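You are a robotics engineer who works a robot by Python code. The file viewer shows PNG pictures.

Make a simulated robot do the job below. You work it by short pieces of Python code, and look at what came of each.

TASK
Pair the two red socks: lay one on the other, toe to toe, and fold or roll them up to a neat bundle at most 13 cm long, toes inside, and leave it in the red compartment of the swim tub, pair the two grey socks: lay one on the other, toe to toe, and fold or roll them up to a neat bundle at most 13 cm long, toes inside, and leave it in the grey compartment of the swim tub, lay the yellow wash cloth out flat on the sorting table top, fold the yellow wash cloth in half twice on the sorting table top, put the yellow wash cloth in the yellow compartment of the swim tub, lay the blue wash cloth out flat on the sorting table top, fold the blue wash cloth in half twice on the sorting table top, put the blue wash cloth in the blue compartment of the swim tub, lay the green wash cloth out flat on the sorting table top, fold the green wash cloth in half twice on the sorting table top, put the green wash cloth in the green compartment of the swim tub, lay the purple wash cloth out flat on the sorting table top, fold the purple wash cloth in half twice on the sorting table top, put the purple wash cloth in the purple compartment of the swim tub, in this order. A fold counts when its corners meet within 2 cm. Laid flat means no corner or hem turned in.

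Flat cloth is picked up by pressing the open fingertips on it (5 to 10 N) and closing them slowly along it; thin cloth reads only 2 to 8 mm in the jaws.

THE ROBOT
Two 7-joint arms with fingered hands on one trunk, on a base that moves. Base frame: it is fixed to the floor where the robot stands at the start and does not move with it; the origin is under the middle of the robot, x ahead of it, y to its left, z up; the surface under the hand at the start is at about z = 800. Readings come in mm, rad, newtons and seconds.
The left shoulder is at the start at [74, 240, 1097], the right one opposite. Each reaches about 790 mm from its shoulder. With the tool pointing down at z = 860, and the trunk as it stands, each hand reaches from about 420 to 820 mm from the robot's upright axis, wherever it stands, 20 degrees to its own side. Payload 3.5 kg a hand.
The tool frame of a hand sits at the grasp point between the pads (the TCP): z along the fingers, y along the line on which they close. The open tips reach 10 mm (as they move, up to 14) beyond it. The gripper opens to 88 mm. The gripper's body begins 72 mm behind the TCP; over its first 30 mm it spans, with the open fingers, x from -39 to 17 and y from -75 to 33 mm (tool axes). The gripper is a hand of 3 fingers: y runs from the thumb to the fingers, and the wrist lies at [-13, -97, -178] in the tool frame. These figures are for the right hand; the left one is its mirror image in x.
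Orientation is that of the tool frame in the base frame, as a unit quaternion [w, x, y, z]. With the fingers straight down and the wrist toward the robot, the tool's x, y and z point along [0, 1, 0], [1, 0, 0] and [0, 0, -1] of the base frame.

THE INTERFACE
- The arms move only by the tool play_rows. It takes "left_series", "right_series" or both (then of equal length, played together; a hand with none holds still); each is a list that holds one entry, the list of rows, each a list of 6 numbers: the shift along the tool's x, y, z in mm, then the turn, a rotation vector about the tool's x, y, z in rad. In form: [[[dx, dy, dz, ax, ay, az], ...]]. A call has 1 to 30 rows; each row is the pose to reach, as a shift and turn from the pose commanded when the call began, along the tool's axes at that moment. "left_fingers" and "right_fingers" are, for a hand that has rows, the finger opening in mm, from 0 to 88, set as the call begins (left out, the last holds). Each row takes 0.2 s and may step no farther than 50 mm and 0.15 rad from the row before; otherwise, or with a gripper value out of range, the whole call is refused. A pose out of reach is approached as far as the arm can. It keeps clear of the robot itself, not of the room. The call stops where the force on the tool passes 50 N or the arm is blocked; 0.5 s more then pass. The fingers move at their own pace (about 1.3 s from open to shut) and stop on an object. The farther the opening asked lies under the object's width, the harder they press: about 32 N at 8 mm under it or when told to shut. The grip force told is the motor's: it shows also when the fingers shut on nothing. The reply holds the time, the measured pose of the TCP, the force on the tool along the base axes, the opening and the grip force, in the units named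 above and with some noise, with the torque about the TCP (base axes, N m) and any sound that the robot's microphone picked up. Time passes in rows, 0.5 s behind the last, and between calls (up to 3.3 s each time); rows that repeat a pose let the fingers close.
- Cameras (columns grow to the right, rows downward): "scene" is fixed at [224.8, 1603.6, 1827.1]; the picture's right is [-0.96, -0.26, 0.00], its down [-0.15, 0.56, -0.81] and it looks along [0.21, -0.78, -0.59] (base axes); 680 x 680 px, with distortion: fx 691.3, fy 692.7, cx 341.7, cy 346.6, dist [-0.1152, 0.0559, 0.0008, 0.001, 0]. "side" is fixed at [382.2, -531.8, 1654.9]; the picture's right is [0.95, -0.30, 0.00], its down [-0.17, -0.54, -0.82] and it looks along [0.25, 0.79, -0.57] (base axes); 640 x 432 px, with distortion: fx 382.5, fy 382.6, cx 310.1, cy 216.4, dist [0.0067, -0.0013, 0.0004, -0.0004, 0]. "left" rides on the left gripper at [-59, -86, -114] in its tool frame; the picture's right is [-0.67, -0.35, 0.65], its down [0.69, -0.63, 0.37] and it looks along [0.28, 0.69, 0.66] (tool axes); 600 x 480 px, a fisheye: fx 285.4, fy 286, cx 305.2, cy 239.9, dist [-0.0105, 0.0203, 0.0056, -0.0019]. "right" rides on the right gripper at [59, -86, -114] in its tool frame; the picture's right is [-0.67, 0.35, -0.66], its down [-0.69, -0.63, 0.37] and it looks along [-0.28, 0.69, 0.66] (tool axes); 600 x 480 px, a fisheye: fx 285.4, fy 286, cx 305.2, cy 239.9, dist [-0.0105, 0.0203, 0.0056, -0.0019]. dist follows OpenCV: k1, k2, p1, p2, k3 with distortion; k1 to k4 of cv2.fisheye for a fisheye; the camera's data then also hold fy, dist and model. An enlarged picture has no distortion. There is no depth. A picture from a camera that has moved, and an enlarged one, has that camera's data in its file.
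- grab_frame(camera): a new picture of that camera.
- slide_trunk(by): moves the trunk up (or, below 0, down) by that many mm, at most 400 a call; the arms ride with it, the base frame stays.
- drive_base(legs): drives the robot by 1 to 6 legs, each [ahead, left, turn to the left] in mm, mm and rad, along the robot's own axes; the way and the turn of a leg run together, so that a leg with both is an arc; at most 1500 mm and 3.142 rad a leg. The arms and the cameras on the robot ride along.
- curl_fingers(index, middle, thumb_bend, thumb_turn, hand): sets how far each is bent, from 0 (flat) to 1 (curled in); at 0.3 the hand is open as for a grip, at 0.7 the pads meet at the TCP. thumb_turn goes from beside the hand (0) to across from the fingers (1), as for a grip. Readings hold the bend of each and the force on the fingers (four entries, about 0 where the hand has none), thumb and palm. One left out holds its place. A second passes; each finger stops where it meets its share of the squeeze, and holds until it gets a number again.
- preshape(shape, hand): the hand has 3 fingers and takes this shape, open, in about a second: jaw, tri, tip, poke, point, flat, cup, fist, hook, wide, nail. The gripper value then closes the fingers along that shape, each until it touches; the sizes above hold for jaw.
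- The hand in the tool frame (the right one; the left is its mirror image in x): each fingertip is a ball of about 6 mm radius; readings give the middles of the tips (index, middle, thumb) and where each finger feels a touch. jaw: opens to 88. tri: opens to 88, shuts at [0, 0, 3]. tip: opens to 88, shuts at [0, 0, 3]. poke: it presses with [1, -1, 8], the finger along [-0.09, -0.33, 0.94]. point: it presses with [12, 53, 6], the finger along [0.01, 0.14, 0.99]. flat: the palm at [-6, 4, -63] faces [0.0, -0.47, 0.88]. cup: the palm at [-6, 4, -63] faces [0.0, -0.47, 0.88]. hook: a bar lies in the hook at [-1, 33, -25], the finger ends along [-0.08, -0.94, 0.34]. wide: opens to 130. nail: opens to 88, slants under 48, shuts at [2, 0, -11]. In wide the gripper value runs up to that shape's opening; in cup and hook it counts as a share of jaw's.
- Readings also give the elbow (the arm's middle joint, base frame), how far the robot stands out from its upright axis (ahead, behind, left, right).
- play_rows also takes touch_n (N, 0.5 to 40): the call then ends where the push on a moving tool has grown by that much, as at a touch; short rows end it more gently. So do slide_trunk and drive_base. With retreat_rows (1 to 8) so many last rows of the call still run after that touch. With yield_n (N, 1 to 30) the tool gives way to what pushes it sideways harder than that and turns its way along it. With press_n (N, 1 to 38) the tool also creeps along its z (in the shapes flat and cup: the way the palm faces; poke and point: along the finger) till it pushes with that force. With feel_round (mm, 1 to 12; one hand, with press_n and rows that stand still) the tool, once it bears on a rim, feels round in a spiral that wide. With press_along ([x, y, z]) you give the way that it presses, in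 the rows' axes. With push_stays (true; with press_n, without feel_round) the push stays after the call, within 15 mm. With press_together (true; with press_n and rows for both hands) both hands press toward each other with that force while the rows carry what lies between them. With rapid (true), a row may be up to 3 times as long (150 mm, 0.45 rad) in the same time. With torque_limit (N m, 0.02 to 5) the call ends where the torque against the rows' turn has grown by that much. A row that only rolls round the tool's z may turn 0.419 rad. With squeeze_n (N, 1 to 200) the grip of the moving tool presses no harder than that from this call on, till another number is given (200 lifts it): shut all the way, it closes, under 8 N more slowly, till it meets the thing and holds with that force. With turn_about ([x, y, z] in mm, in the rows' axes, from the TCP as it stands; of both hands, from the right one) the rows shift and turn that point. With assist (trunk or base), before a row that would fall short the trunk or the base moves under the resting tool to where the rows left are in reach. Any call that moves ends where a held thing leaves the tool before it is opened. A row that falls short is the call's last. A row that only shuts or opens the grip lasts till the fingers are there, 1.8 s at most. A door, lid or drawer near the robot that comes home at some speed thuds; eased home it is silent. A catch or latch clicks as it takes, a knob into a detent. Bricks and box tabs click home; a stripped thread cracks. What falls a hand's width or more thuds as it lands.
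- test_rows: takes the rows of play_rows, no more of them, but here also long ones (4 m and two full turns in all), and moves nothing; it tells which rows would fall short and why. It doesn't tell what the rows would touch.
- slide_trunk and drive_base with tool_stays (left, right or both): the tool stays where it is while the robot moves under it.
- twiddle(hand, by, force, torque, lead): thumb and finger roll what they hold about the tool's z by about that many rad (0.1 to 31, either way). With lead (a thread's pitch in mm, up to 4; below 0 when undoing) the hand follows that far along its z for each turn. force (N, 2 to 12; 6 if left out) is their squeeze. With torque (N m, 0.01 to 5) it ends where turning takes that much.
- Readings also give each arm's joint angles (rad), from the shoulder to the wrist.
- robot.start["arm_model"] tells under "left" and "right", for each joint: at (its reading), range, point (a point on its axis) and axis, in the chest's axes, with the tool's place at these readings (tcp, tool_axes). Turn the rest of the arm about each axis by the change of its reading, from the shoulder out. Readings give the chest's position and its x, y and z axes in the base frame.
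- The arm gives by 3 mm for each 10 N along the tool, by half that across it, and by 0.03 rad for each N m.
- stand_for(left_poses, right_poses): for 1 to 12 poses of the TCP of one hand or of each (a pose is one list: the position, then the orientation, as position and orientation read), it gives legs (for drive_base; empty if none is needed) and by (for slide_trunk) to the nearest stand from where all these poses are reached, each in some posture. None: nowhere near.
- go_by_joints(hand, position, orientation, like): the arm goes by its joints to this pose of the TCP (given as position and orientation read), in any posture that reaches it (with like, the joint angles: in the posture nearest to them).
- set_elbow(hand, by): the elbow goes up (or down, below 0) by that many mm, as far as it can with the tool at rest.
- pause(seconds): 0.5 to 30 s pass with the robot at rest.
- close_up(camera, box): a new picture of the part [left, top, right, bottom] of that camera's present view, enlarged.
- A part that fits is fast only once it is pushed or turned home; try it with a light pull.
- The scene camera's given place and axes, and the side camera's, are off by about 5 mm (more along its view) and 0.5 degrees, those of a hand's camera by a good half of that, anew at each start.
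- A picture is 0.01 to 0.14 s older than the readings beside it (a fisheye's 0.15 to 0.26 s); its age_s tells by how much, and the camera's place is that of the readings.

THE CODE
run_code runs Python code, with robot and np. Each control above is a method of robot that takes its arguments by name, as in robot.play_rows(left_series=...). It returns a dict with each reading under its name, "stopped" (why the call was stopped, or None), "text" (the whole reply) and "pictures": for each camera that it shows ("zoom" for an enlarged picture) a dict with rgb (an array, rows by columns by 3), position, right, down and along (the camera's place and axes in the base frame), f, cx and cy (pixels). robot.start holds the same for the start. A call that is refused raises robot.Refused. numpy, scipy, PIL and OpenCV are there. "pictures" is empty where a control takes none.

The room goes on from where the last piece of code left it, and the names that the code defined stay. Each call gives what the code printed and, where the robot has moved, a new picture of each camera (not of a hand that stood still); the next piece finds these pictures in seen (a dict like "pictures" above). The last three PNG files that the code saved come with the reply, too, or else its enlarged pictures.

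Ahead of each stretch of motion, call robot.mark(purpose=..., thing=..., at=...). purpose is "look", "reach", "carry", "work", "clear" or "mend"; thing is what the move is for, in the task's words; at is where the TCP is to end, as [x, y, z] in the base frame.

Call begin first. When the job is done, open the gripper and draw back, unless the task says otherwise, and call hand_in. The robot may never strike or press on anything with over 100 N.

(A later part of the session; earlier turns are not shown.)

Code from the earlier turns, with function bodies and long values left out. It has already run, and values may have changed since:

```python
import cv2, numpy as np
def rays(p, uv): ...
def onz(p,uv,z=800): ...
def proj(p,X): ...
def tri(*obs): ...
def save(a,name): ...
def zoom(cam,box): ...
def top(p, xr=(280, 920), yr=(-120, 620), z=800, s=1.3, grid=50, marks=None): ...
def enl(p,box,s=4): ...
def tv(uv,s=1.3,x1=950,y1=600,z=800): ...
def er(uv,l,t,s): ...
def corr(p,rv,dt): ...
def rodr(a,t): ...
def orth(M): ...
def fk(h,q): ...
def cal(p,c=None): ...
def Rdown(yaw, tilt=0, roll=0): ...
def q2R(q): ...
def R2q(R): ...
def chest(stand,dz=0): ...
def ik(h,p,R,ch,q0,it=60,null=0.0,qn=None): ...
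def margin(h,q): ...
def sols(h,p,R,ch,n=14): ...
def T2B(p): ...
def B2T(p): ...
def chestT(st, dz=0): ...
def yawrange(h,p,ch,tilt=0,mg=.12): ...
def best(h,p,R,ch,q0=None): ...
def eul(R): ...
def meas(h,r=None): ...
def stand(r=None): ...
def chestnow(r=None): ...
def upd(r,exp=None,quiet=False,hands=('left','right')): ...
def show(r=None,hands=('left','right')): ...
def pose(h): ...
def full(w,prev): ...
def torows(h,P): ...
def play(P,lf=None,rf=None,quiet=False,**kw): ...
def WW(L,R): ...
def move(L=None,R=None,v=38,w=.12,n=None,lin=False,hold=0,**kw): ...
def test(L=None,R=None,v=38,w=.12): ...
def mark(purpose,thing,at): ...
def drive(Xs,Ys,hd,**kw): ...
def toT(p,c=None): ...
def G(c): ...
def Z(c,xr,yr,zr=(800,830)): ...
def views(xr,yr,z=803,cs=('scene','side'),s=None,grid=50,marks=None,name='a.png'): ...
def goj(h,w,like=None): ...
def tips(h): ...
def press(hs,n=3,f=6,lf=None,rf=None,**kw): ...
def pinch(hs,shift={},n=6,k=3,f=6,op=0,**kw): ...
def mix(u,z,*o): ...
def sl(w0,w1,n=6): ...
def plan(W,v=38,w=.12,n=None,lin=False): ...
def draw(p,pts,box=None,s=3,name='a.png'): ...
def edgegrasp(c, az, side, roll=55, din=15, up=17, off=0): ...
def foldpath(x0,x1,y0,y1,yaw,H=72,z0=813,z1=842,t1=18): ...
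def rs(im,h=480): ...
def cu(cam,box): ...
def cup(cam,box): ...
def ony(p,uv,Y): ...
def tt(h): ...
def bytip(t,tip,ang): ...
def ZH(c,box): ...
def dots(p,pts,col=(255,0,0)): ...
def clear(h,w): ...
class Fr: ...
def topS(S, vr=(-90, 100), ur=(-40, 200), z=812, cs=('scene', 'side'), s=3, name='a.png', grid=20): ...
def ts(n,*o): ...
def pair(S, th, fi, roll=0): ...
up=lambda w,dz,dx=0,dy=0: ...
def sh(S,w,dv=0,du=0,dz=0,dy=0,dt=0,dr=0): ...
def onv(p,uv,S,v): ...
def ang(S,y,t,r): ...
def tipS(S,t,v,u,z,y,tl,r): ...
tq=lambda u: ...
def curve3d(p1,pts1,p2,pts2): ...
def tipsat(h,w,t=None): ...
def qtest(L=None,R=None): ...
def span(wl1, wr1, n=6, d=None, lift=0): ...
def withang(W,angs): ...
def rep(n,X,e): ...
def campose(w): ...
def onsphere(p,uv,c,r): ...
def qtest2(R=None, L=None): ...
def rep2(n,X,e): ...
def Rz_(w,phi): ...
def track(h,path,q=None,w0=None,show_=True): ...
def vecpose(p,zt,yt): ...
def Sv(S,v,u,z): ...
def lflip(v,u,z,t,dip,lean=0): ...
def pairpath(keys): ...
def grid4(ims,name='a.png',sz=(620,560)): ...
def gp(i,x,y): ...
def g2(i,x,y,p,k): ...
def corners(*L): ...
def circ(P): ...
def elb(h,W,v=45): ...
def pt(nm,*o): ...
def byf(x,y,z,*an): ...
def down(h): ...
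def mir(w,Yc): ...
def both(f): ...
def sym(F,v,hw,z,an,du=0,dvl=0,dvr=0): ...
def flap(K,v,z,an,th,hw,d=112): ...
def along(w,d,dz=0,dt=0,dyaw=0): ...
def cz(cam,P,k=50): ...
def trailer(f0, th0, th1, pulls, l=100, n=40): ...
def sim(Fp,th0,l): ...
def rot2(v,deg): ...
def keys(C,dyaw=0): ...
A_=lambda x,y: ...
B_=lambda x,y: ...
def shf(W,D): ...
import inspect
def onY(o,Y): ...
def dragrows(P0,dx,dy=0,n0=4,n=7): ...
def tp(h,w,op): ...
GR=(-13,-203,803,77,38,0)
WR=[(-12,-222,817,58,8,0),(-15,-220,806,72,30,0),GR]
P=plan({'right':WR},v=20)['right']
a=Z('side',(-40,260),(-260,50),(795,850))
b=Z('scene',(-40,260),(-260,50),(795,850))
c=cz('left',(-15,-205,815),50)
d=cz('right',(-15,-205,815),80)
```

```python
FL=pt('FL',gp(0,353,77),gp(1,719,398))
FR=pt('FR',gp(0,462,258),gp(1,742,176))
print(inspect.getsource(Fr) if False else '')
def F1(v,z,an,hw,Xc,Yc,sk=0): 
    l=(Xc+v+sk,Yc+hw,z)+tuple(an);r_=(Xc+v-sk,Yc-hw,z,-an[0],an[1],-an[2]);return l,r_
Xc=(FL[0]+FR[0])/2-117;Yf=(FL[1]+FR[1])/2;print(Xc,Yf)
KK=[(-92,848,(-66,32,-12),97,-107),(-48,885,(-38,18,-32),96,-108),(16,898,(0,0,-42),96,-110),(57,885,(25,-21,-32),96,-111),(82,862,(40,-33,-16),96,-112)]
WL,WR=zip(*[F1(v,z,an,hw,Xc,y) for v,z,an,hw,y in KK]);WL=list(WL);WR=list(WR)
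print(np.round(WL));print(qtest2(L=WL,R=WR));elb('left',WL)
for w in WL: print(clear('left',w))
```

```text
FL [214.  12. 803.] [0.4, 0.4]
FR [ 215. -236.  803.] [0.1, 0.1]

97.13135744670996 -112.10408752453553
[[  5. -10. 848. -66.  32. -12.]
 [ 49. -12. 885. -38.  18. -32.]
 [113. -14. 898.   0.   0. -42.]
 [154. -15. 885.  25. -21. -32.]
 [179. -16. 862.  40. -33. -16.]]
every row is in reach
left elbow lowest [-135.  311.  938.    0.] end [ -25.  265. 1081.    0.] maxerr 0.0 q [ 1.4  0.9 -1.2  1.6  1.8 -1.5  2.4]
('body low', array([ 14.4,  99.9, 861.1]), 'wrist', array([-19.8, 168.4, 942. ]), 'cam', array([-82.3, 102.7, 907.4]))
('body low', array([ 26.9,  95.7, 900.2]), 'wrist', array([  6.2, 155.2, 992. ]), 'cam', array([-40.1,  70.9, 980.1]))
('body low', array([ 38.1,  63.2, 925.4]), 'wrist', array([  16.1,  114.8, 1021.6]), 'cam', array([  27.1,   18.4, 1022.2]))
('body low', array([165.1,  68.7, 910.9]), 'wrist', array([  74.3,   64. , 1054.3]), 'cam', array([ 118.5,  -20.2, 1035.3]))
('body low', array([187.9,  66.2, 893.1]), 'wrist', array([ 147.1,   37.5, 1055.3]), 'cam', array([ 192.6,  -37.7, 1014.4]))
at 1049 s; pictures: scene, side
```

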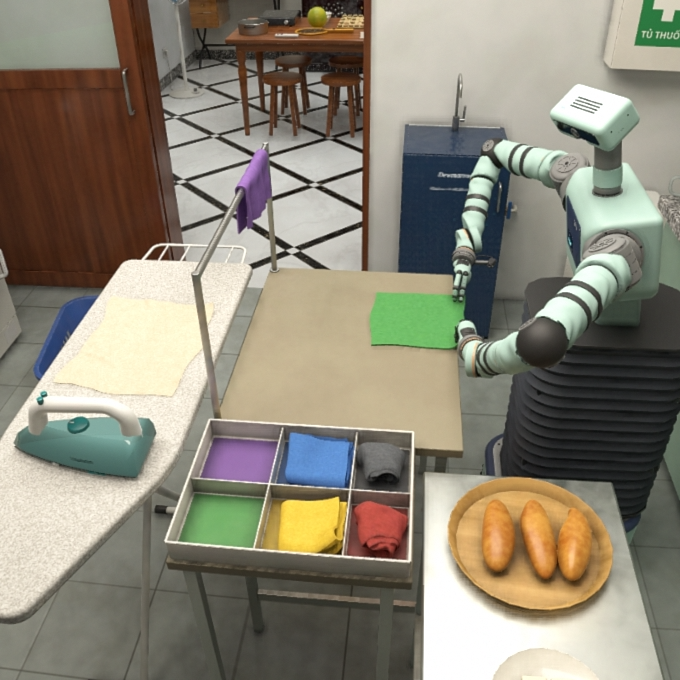

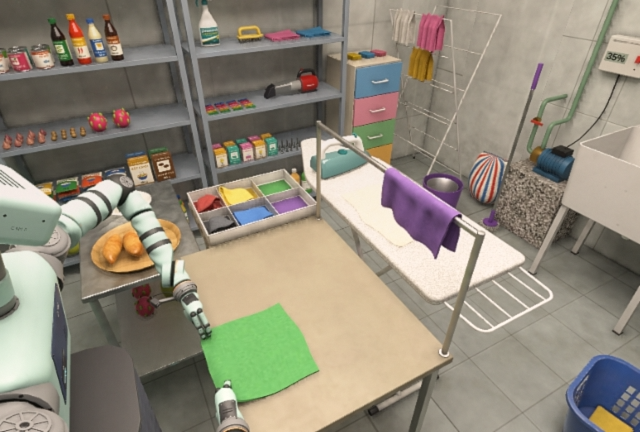

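```python
l,r_=F1(92,845,(47,-39,-6),96,Xc,-112);WL.append(l);WR.append(r_)
mark('work','green wash cloth',WL[-1])
r=move(L=WL,R=WR,v=32,w=.125)
a=Z('side',(70,260),(-260,50),(795,850));b=Z('scene',(70,260),(-260,50),(795,850));c=cz('left',(200,0,820),110);d=cz('right',(200,-225,820),110)
grid4([a,b,c,d])
```

```text
t 1054.4 stopped: None
  L [187.8 -16.2 844.9] [ 46.8 -39.1  -6. ] F [-0.1 -0.3  0.4] open 0.0 grip 31.8 q [ 1.4  0.7 -1.1  1.4  1.9 -1.8  2.3]
  R [ 189.8 -207.6  844.8] [-46.8 -38.9   6. ] F [-0.6 -0.2  0.4] open 0.2 grip 32.0 q [ 1.4  0.7 -1.1  1.3  1.9 -1.8  2.3]
  > left joints allow a turn about the tool's z of: [2.443, -0.873] | right joints allow a turn about the tool's z of: [0.873, -2.443]
k 0.969 (435, 640, 3)
k 0.824 (680, 680, 3)
k 0.933 (600, 600, 3)
k 0.933 (600, 600, 3)
at 1054 s; pictures: scene, right, left, side, a.png
```

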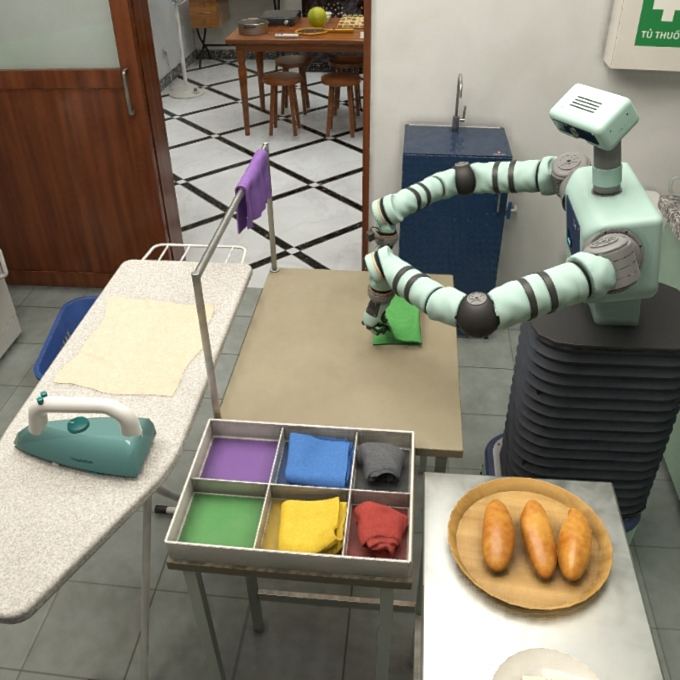

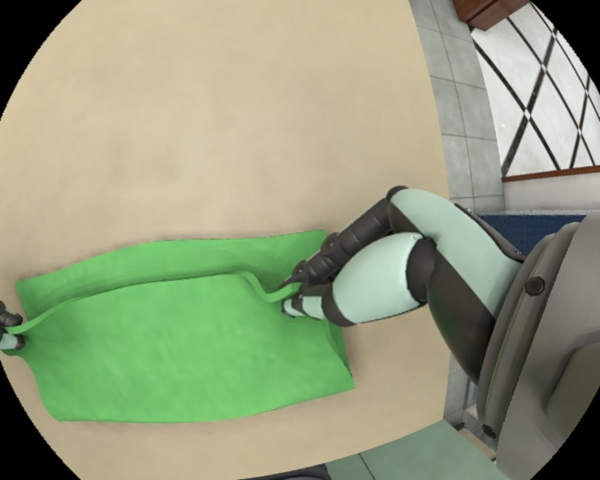

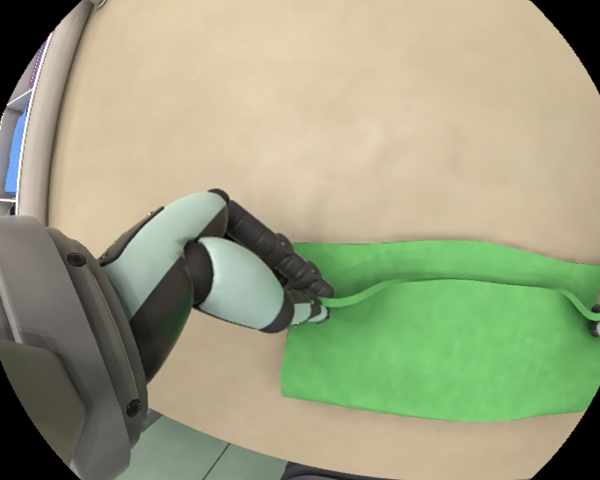

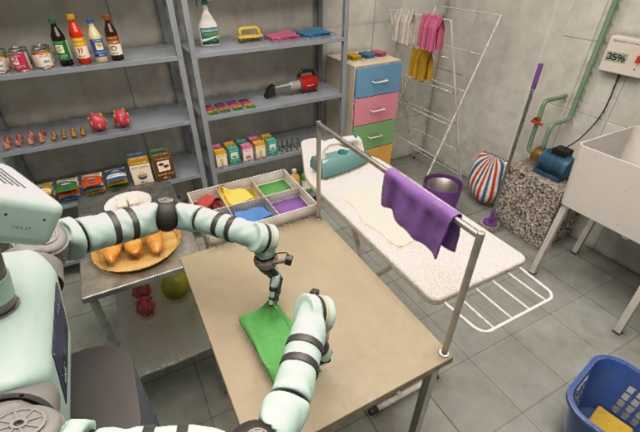

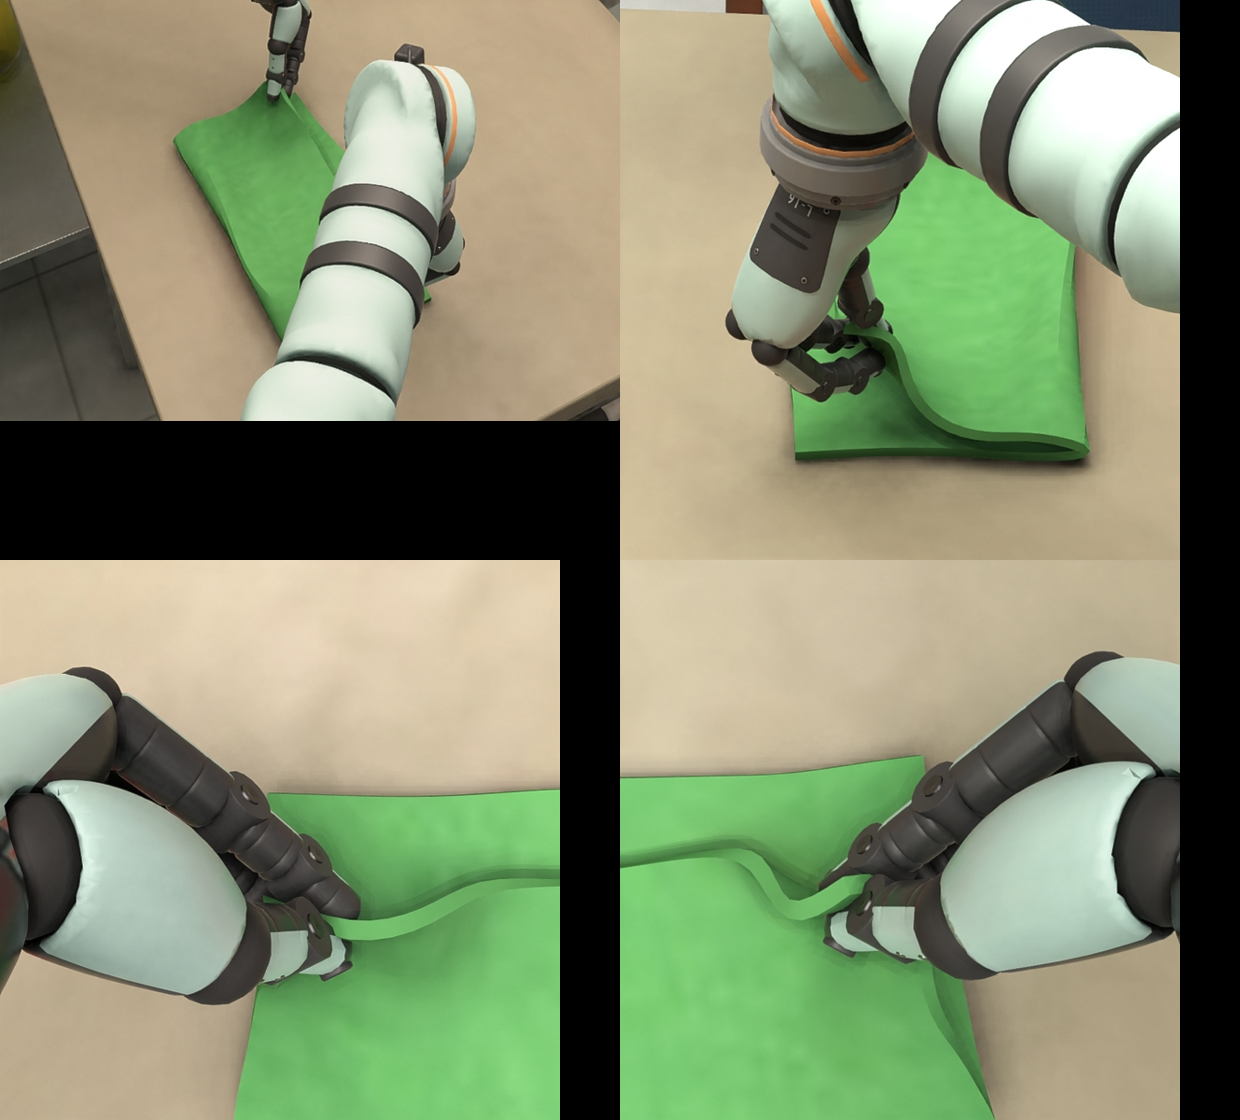

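```python
pL=G('left');pR=G('right')
print('FL',onz(*gp(1,796,452),804.5).round(),onz(*gp(2,271,793),804.5).round())
print('FR',onz(*gp(3,923,757),804.5).round(),onz(*gp(0,431,299),804.5).round())
print('crease L',onz(*gp(1,1088,450),806).round(),onz(*gp(0,174,138),808).round(),onz(pL,(281,396),806).round())
print('crease R',onz(pR,(355,388),806).round())
for uv in [(350,410),(420,417),(480,422),(540,418),(590,411)]: print(onz(pL,uv,806).round())
for uv in [(300,401),(240,417),(180,422),(120,423),(58,420)]: print(onz(pR,uv,806).round())
# edge lengths
E=[(1088,450),(1060,438),(1000,436),(960,432),(930,412),(912,385),(900,350),(880,333),(845,330)]
Ys=[10,10,8,7,5,3,0,-2,0]
print([onY(gp(1,*e),y).round().tolist() for e,y in zip(E,Ys)])
print(tips('left').round(),tips('right').round())
ps=views((60,260),(-270,50),806,cs=('left','right'),grid=20)
```

```text
FL [209.  11. 804.] [214.  18. 804.]
FR [ 225. -231.  804.] [ 219. -239.  804.]
crease L [ 88.  -0. 806.] [ 90.   7. 808.] [ 84.   8. 806.]
crease R [  88. -253.  806.]
[ 84. -48. 806.]
[  86. -104.  806.]
[  83. -158.  806.]
[  85. -218.  806.]
[  89. -279.  806.]
[  88. -207.  806.]
[  83. -158.  806.]
[  83. -109.  806.]
[ 84. -55. 806.]
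[ 84.  11. 806.]
[[88.0, 10.0, 813.0], [100.0, 10.0, 819.0], [125.0, 8.0, 817.0], [141.0, 7.0, 817.0], [154.0, 5.0, 825.0], [162.0, 3.0, 836.0], [168.0, 0.0, 851.0], [176.0, -2.0, 858.0], [191.0, 0.0, 860.0]]
[[190. -22. 846.]
 [179. -12. 839.]
 [180. -20. 847.]] [[ 192. -202.  845.]
 [ 181. -214.  839.]
 [ 185. -204.  846.]]
scale 2.375
at 1054 s; pictures: a.png
```

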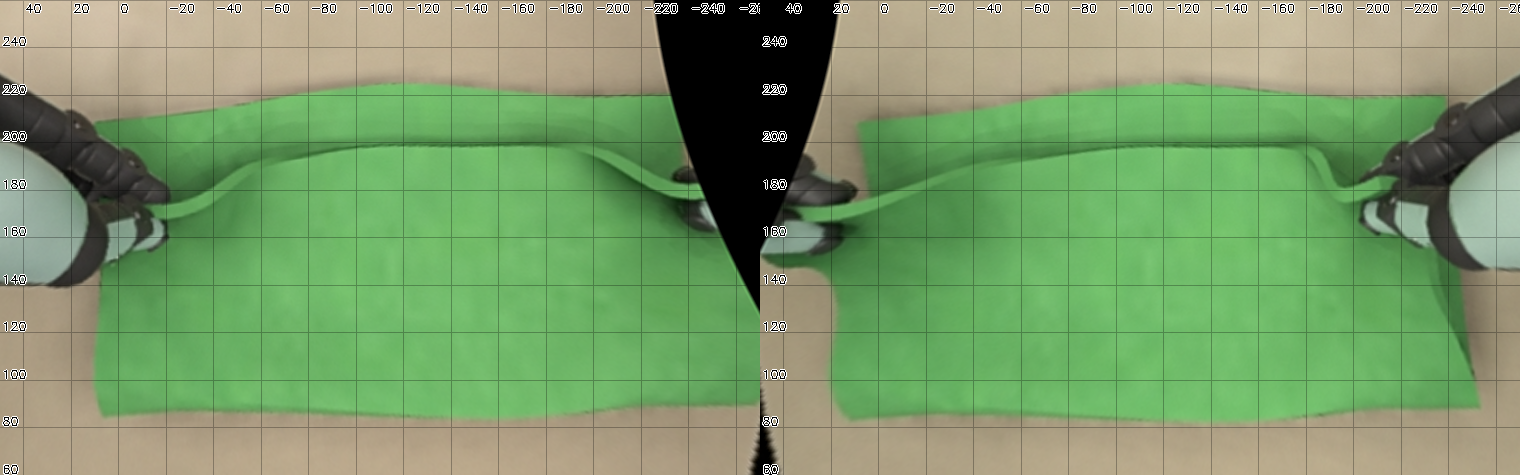

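```python
WL=[(189,-17,840,48,-40,-4),(191,-17,828,50,-42,0)]
WR=[(198,-210,841,-48,-40,4),(202,-211,828,-50,-42,0)]
mark('work','green wash cloth',WR[-1])
r=move(L=WL,R=WR,v=8)
a=Z('side',(70,260),(-260,50),(795,850));b=Z('scene',(70,260),(-260,50),(795,850));c=cz('left',(200,0,820),110);d=cz('right',(200,-225,820),110)
KS=[.969,.824,.933,.933]
grid4([a,b,c,d])
ps=views((60,260),(-270,50),806,cs=('left','right'),grid=20,name='b.png')
```

```text
t 1056.7 stopped: None
  L [190.1 -16.5 827.7] [ 49.9 -42.    0.1] F [ 0.7  0.1 -0.3] open 0.0 grip 32.5 q [ 1.4  0.7 -1.1  1.2  2.  -1.8  2.2]
  R [ 201.8 -212.1  829.6] [-50.3 -42.1  -0.1] F [-0.4 -0.   0.3] open 0.2 grip 32.3 q [ 1.4  0.6 -1.1  1.1  2.  -1.8  2.2]
  > left joints allow a turn about the tool's z of: [2.269, -0.698] | right joints allow a turn about the tool's z of: [0.524, -2.094]
k 0.969 (435, 640, 3)
k 0.824 (680, 680, 3)
k 0.933 (600, 600, 3)
k 0.933 (600, 600, 3)
scale 2.375
at 1057 s; pictures: scene, right, left, side, a.png, b.png
```

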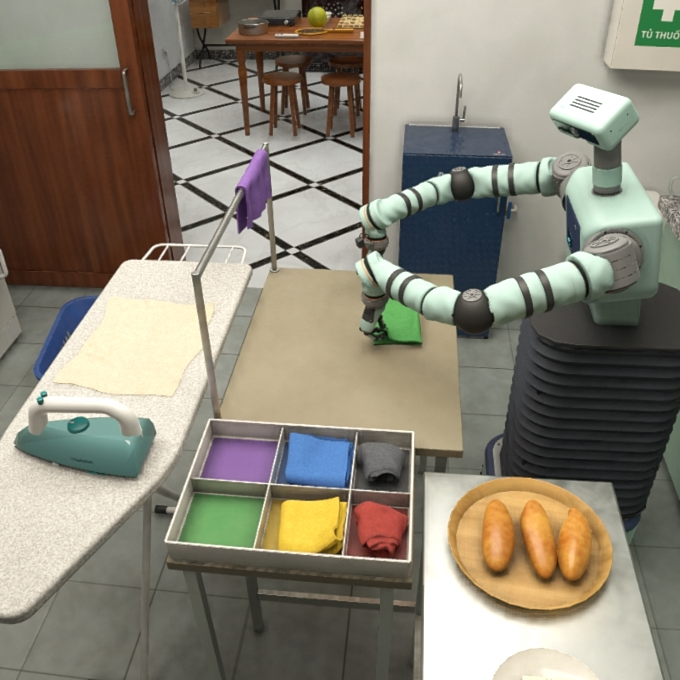

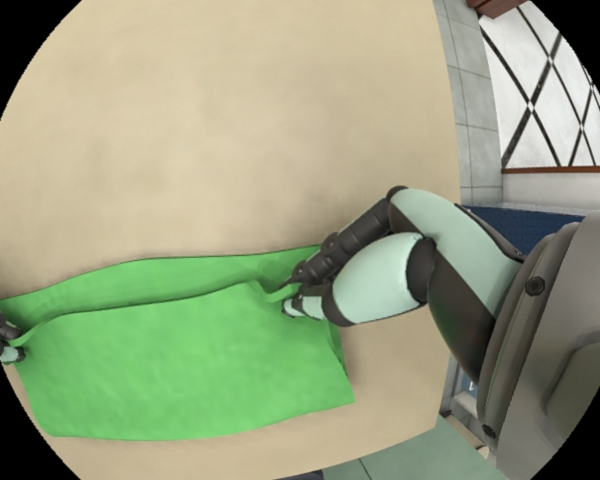

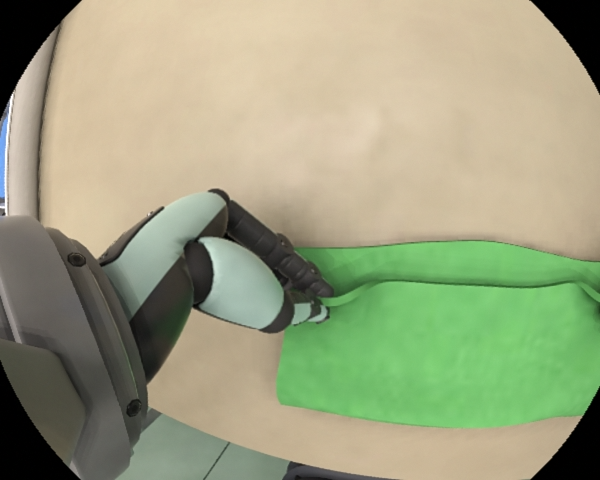

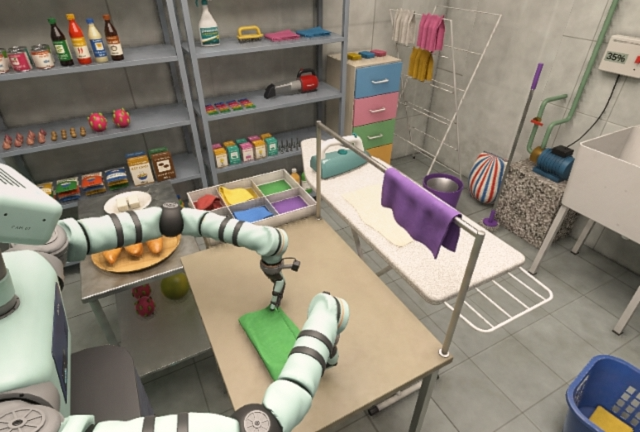

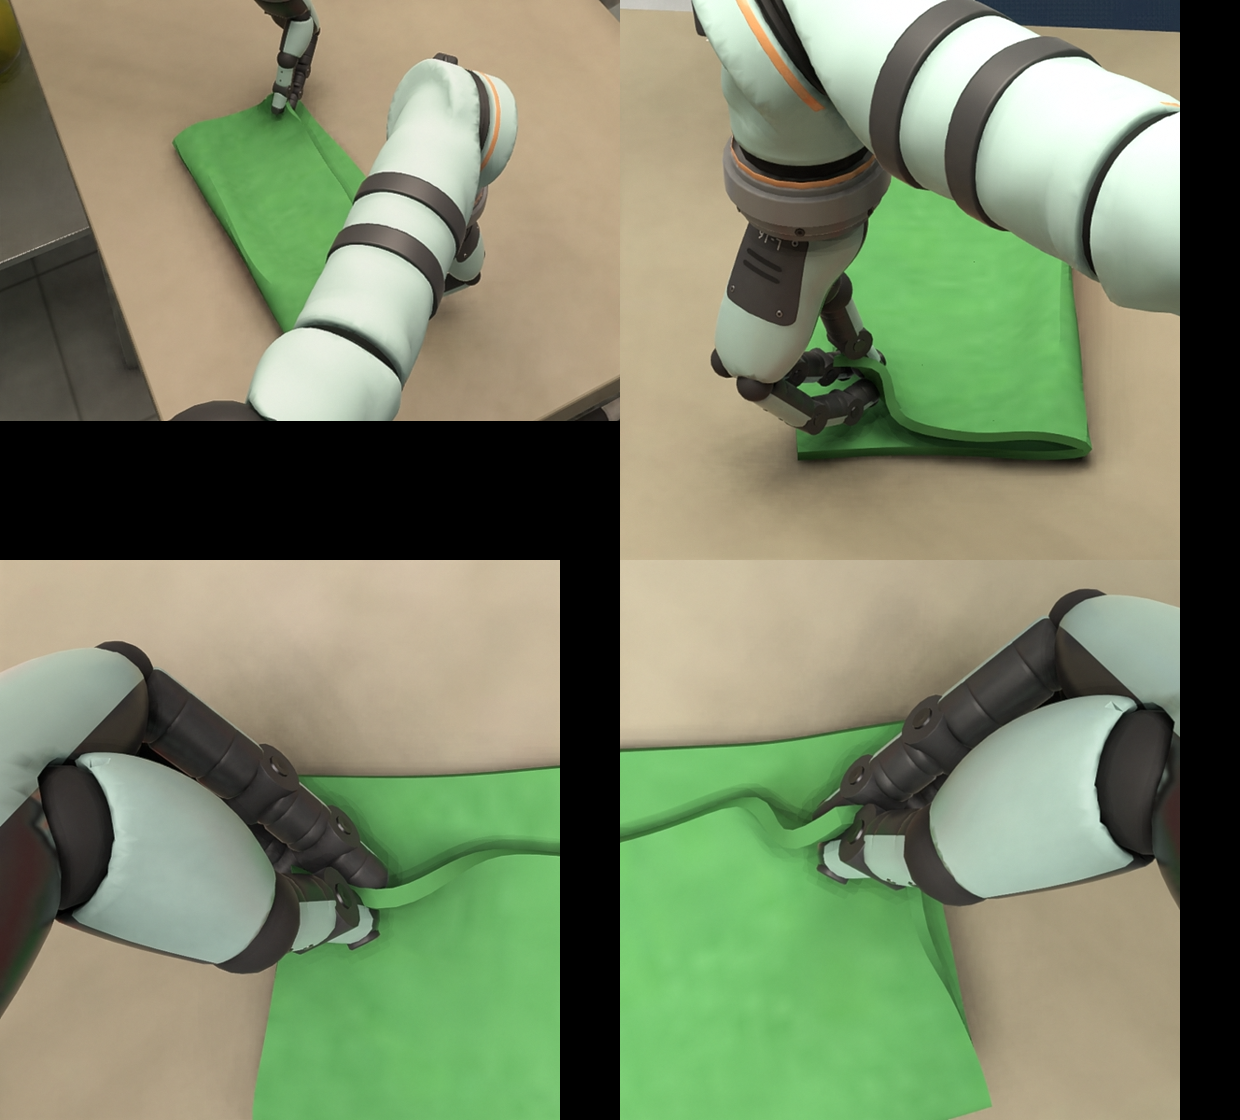

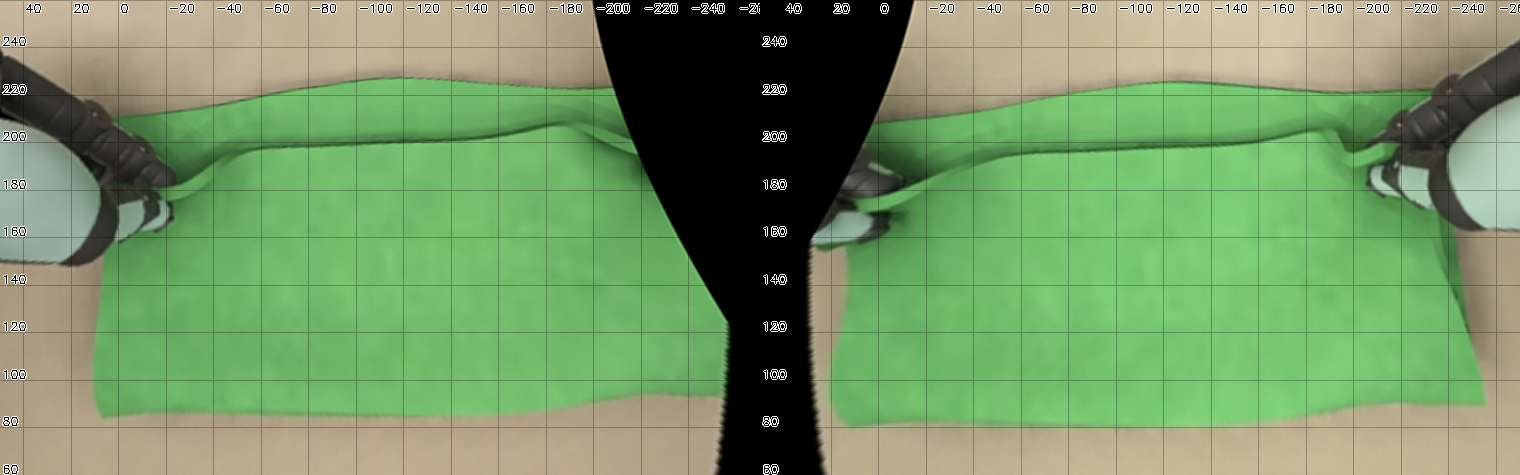

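```python
mark('clear','green wash cloth',(215,50,880))
r=move(L=[(193,-17,827,50,-42,0)],R=[(205,-211,827,-50,-42,0)],n=3,lin=True,lf=22,rf=22,quiet=True)
WL=[(203,4,827,52,-42,0),(212,32,830,54,-42,0),(205,52,862,42,-32,0),(175,55,905,15,-12,0)]
WR=[(217,-230,827,-52,-42,0),(228,-258,830,-54,-42,0),(220,-278,862,-42,-32,0),(185,-280,905,-15,-12,0)]
print(qtest2(L=WL,R=WR))
r=move(L=WL,R=WR,v=24)
a=Z('side',(70,260),(-260,50),(795,850));b=Z('scene',(70,260),(-260,50),(795,850));c=cz('left',(200,0,810),70);d=cz('right',(210,-225,810),70)
grid4([a,b,c,d])
ps=views((60,260),(-270,50),808,cs=('left','right'),grid=20,name='b.png')
```

```text
every row is in reach
t 1060.6 stopped: None
  L [173.6  56.2 905. ] [ 14.9 -12.2   0.1] F [-0.4  0.3  0.6] open 23.7 grip 0.0 q [ 1.4  1.  -1.1  1.8  1.6 -1.8  2. ]
  R [ 185.6 -281.1  905.1] [-15.1 -11.9   0.1] F [-0.2 -0.2 -1. ] open 23.4 grip 0.1 q [ 1.4  1.  -1.1  1.7  1.6 -1.8  1.9]
  > left joints allow a turn about the tool's z of: [2.443, -1.396] | right joints allow a turn about the tool's z of: [1.396, -2.443]
k 0.969 (435, 640, 3)
k 0.824 (680, 680, 3)
k 0.933 (600, 600, 3)
k 0.933 (600, 600, 3)
scale 2.375
at 1061 s; pictures: scene, right, left, side, a.png, b.png
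```

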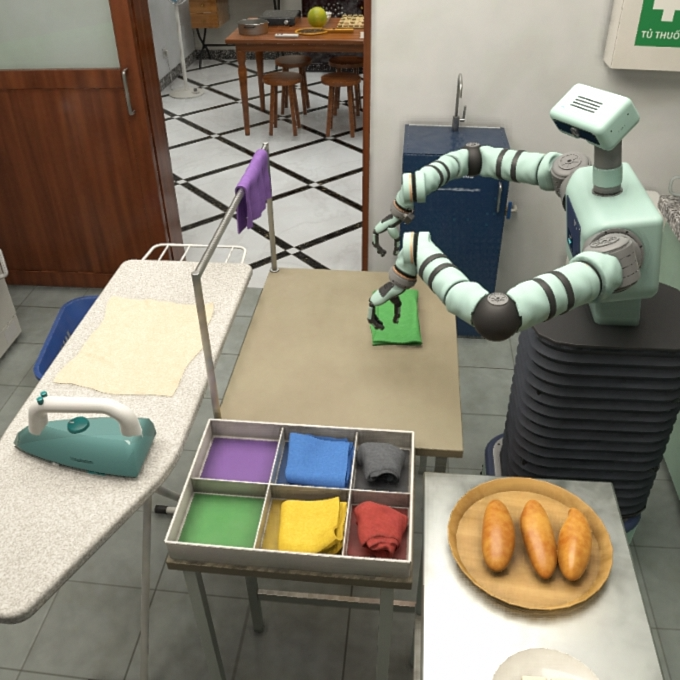

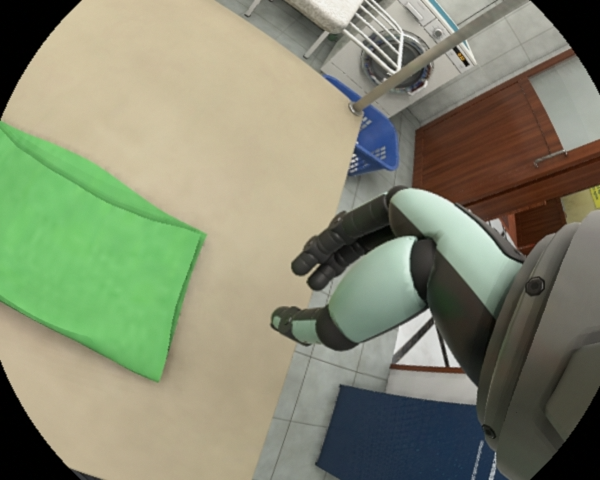

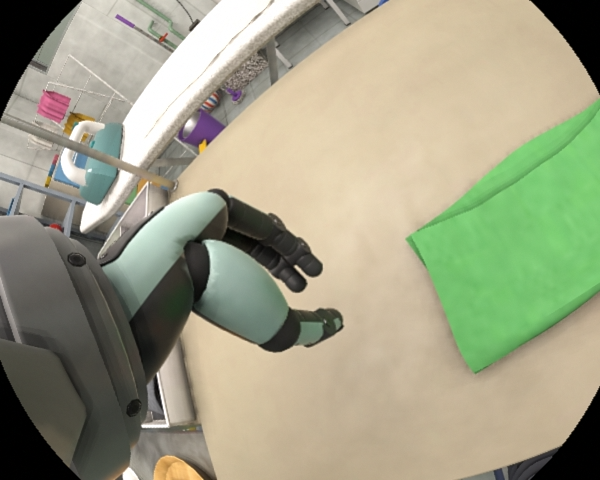

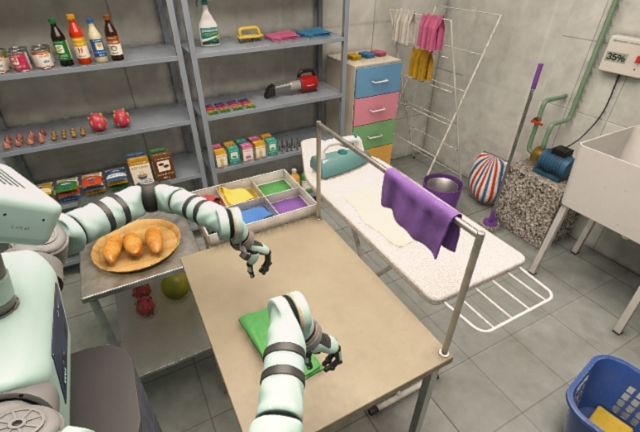

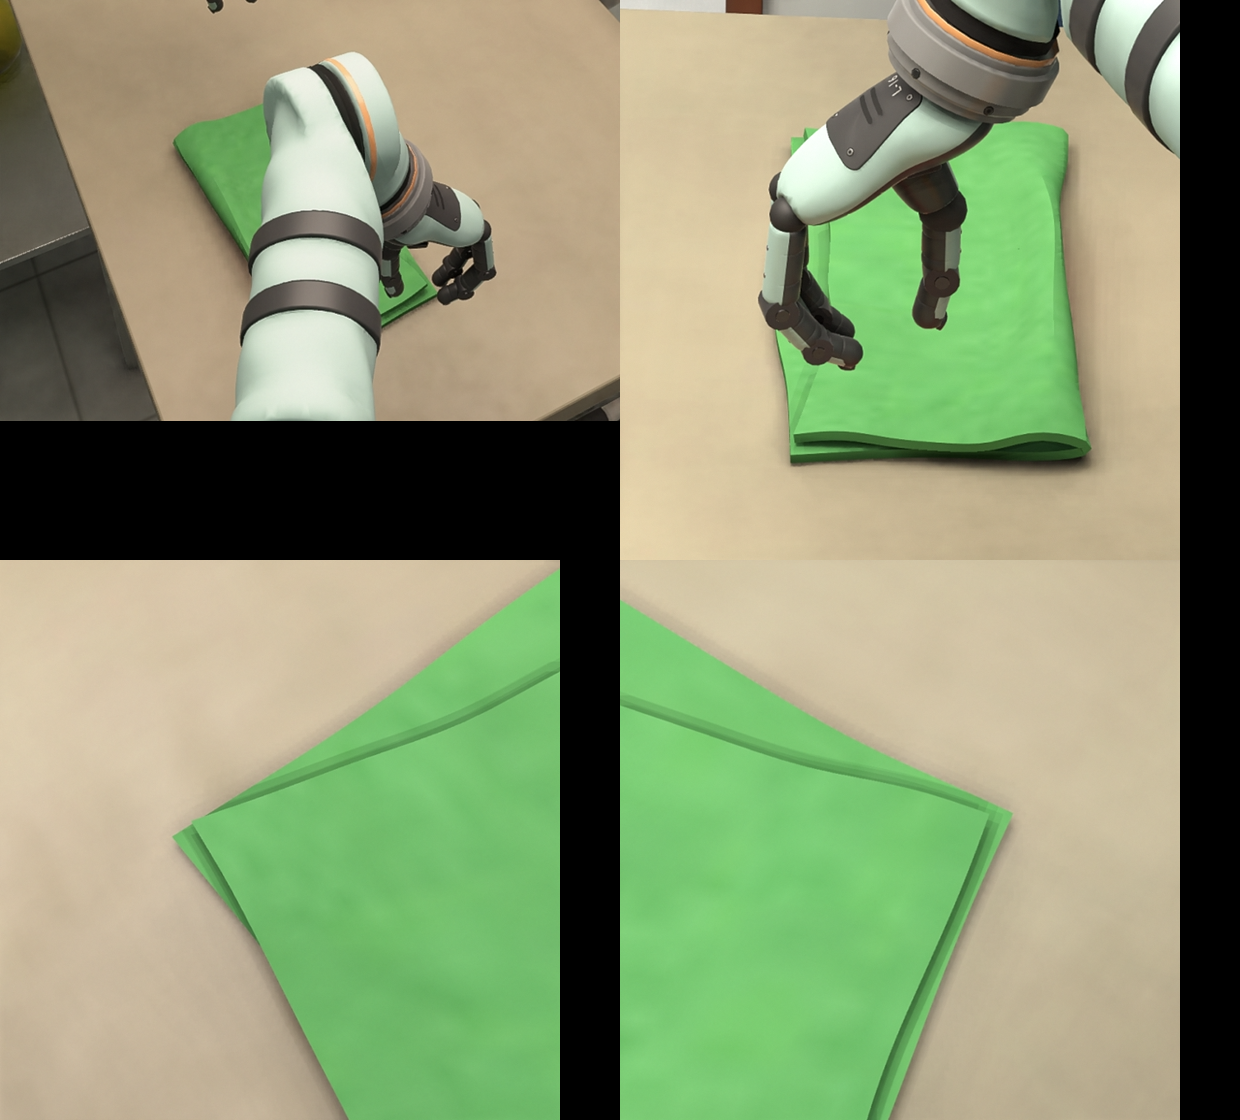

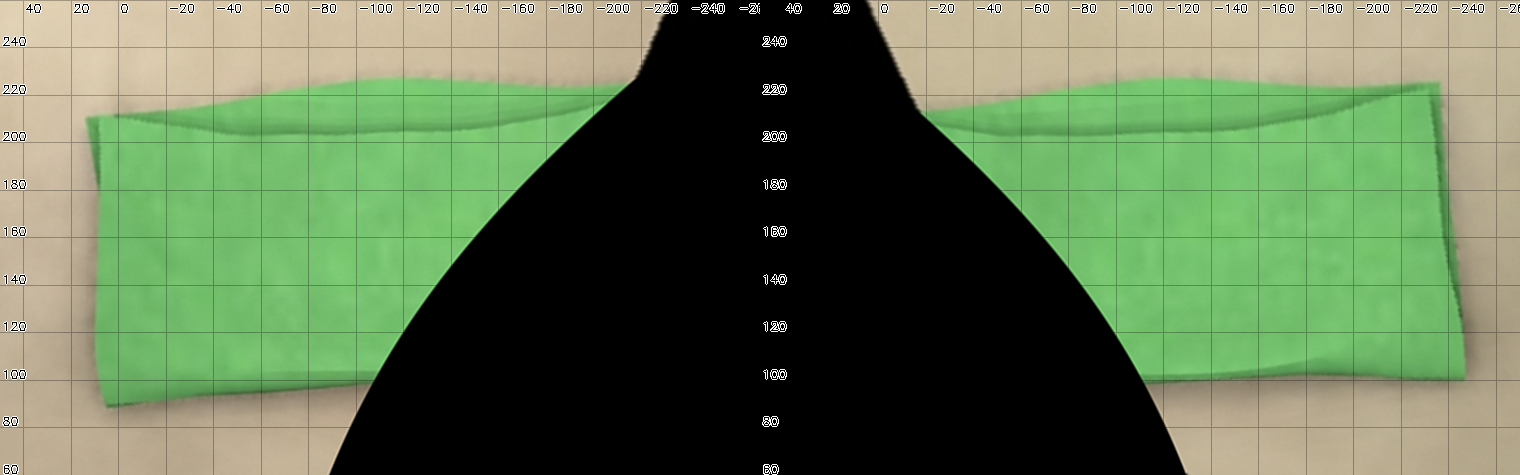

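```python
print('L top',onz(*gp(2,193,822),809).round(),'L bot',onz(*gp(2,173,837),804.5).round(),'R top',onz(*gp(3,987,814),809).round(),'R bot',onz(*gp(3,1012,814),804.5).round())
def rigid(P0,C0,C1,th,n=24,n0=4,lag=0.):
    sm=lambda u:np.clip(u,0,1)**2*(3-2*np.clip(u,0,1))
    out=[np.array(P0,float)]*n0
    for k in range(1,n+1):
        u=k/n;s=.5*sm(u)+.5*u if False else (u-np.sin(2*np.pi*u)/(2*np.pi))*.6+.4*u
        st=s**(1+lag)
        xy=np.array(C0)+(np.array(C1)-np.array(C0))*st+rot2(np.array(P0[:2])-C0,th*s)
        out.append(np.r_[xy,P0[2],P0[3]+th*s,P0[4:]])
    return np.array(out)
C0=np.array([156,-115.]);C1=np.array([91,-114.]);th=-94
PL=(152,-22,821,4,0,0);PR=(159,-172,821,94,0,0)
RL=rigid(PL,C0,C1,th,lag=.4);RR=rigid(PR,C0,C1,th,lag=.4)
print(RL[::3].round(),RL[-1].round());print(RR[::3].round(),RR[-1].round())
for nm,p_ in dict(Lc=(89,5),Lo=(210,12),Rc=(101,-247),Ro=(222,-237)).items(): print(nm,(C1+rot2(np.array(p_)-C0,th)).round())
WL=[(160,5,865,8,-4,0),up(PL,14),PL];WR=[(172,-225,870,45,-4,0),up(PR,14),PR]
print(qtest2(L=WL+[tuple(x) for x in RL[4::3]]+[tuple(RL[-1])],R=WR+[tuple(x) for x in RR[4::3]]+[tuple(RR[-1])]))
q=track('left',[PL,RL[15],RL[-1]]);q=track('right',[PR,RR[15],RR[-1]])
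```

```text
L top [210.   8. 809.] L bot [211.  14. 804.] R top [ 222. -232.  809.] R bot [ 226. -237.  804.]
[[ 152.  -22.  821.    4.    0.    0.]
 [ 152.  -22.  821.    4.    0.    0.]
 [ 160.  -22.  821.   -1.    0.    0.]
 [ 171.  -24.  821.  -11.    0.    0.]
 [ 185.  -31.  821.  -25.    0.    0.]
 [ 197.  -48.  821.  -43.    0.    0.]
 [ 200.  -72.  821.  -61.    0.    0.]
 [ 195.  -93.  821.  -75.    0.    0.]
 [ 189. -108.  821.  -85.    0.    0.]
 [ 184. -116.  821.  -90.    0.    0.]] [ 184. -116.  821.  -90.    0.    0.]
[[ 159. -172.  821.   94.    0.    0.]
 [ 159. -172.  821.   94.    0.    0.]
 [ 152. -172.  821.   89.    0.    0.]
 [ 140. -171.  821.   79.    0.    0.]
 [ 119. -166.  821.   65.    0.    0.]
 [  92. -156.  821.   47.    0.    0.]
 [  67. -141.  821.   29.    0.    0.]
 [  49. -128.  821.   15.    0.    0.]
 [  39. -118.  821.    5.    0.    0.]
 [  34. -113.  821.    0.    0.    0.]] [  34. -113.  821.    0.    0.    0.]
Lc [215. -56.]
Lo [ 214. -177.]
Rc [-37. -50.]
Ro [ -35. -171.]
every row is in reach
[ 1.1  0.7 -1.   1.9  1.1 -1.8  1.9] 0.0 elb [-49. 252. 990.] z [ 0.  0. -1.] y [1.  0.1 0. ] wr [ 54. -16. 999.]
[ 1.1  0.7 -0.9  1.6  1.3 -1.2  0.6] 0.0 elb [-45. 252. 998.] z [ 0.  0. -1.] y [ 0.7 -0.7  0. ] wr [135.  27. 999.]
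[ 1.2  0.4 -0.8  1.2  1.9 -1.4 -0.4] 0.0 elb [-22. 166. 986.] z [ 0.  0. -1.] y [ 0. -1.  0.] wr [197. -19. 999.]
[ 1.1  0.6 -0.8  1.4  2.  -1.5 -0.5] 0.0 elb [ -42. -451.  983.] z [ 0.  0. -1.] y [-0.1  1.   0. ] wr [ 179. -268.  999.]
[ 1.   0.8 -1.   2.   1.2 -1.3  0.9] 0.0 elb [ -72. -501.  977.] z [ 0.  0. -1.] y [0.7 0.7 0. ] wr [  35. -235.  999.]
[ 0.8  0.3 -0.9  2.1  1.  -2.5  2.1] 0.0 elb [-117. -379.  874.] z [ 0.  0. -1.] y [1. 0. 0.] wr [ -63. -126.  999.]
at 1061 s; pictures: scene, side
```

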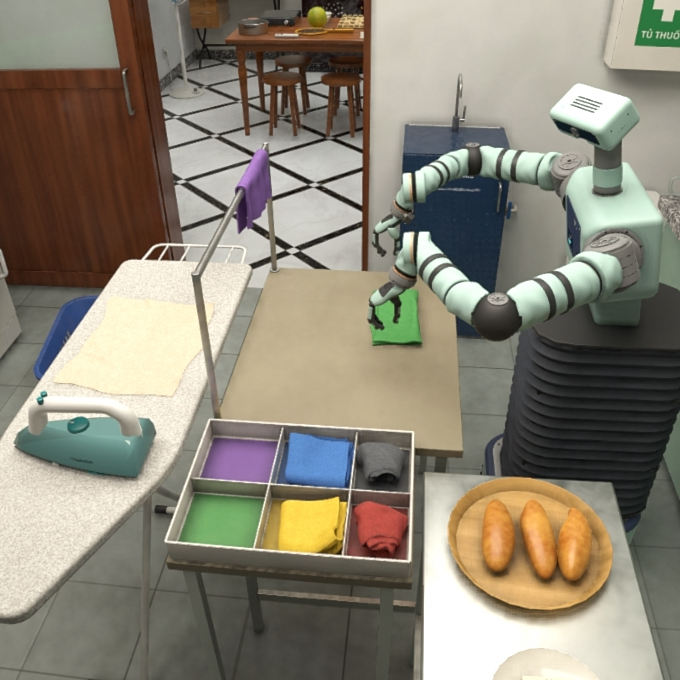

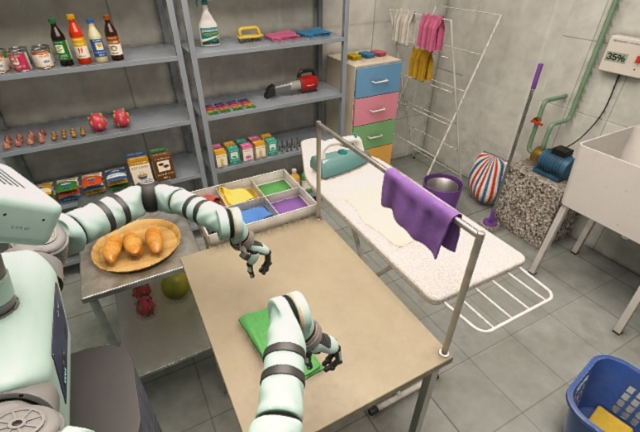

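```python
C1=np.array([93,-114.])
PL=(152,-22,820,4,0,0);PR=(159,-172,820,110,0,0)
RL=rigid(PL,C0,C1,th,lag=.4);RR=rigid(PR,C0,C1,th,lag=.4)
WL=[(160,5,865,8,-4,0),up(PL,14),PL];WR=[(172,-225,870,50,-4,0),up(PR,14),PR]
t=qtest2(L=WL+[tuple(x) for x in RL[4::3]]+[tuple(RL[-1])],R=WR+[tuple(x) for x in RR[4::3]]+[tuple(RR[-1])]);print(t)
assert 'every row' in t
mark('reach','green wash cloth',PL)
r=move(L=WL,R=WR,lf=50,rf=36,w=.135)
print(tips('left').round(),tips('right').round())
mark('work','green wash cloth',RL[-1])
r=play({'left':RL,'right':RR},press_n=3)
print(tips('left').round(),tips('right').round())
a=Z('side',(-50,240),(-200,-30),(795,850));b=Z('scene',(-50,240),(-200,-30),(795,850));c=G('left');d=G('right')
KS=[.969,.824,1.033,1.033]
grid4([a,b,c,d])
```

```text
every row is in reach
t 1065.4 stopped: None
  L [154.4 -21.2 819.5] [ 4.  -0.1  0.2] F [-0.1 -0.2  0.1] open 48.4 grip 0.1 q [ 1.2  0.8 -1.2  1.9  1.1 -1.7  2. ]
  R [ 162.2 -172.1  822.2] [109.8  -0.1   0.1] F [ 0.  -0.4 -0.2] open 35.8 grip 0.0 q [ 1.2  0.6 -0.9  1.2  2.2 -1.6 -0.7]
  > left joints allow a turn about the tool's z of: [5.236, -0.698] | right joints allow a turn about the tool's z of: [2.793, -1.047]
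[[186. -23. 816.]
 [185. -11. 816.]
 [124. -24. 817.]] [[ 149. -151.  819.]
 [ 162. -146.  819.]
 [ 170. -194.  820.]]
t 1071.5 stopped: None
  L [ 185.8 -118.   816.6] [-90.2   0.1  -0. ] F [-0.3  0.6  3. ] open 31.4 grip 0.5 q [ 1.3  0.5 -1.1  1.2  2.  -1.2 -0.5]
  R [  34.8 -113.9  815.5] [15.9  0.4 -0. ] F [ 1.2 -1.   3.7] open 35.4 grip 0.0 q [ 0.9  0.5 -1.   2.1  1.  -2.1  1.8]
  > left joints allow a turn about the tool's z of: [0.698, -2.443] | right joints allow a turn about the tool's z of: [0.698, -2.967]
[[ 181. -137.  813.]
 [ 196. -138.  814.]
 [ 186.  -95.  815.]] [[  56. -103.  812.]
 [  61. -116.  812.]
 [  10. -121.  812.]]
k 0.969 (435, 640, 3)
k 0.824 (680, 680, 3)
k 1.033 (480, 600, 3)
k 1.033 (480, 600, 3)
at 1072 s; pictures: scene, right, left, side, a.png
```

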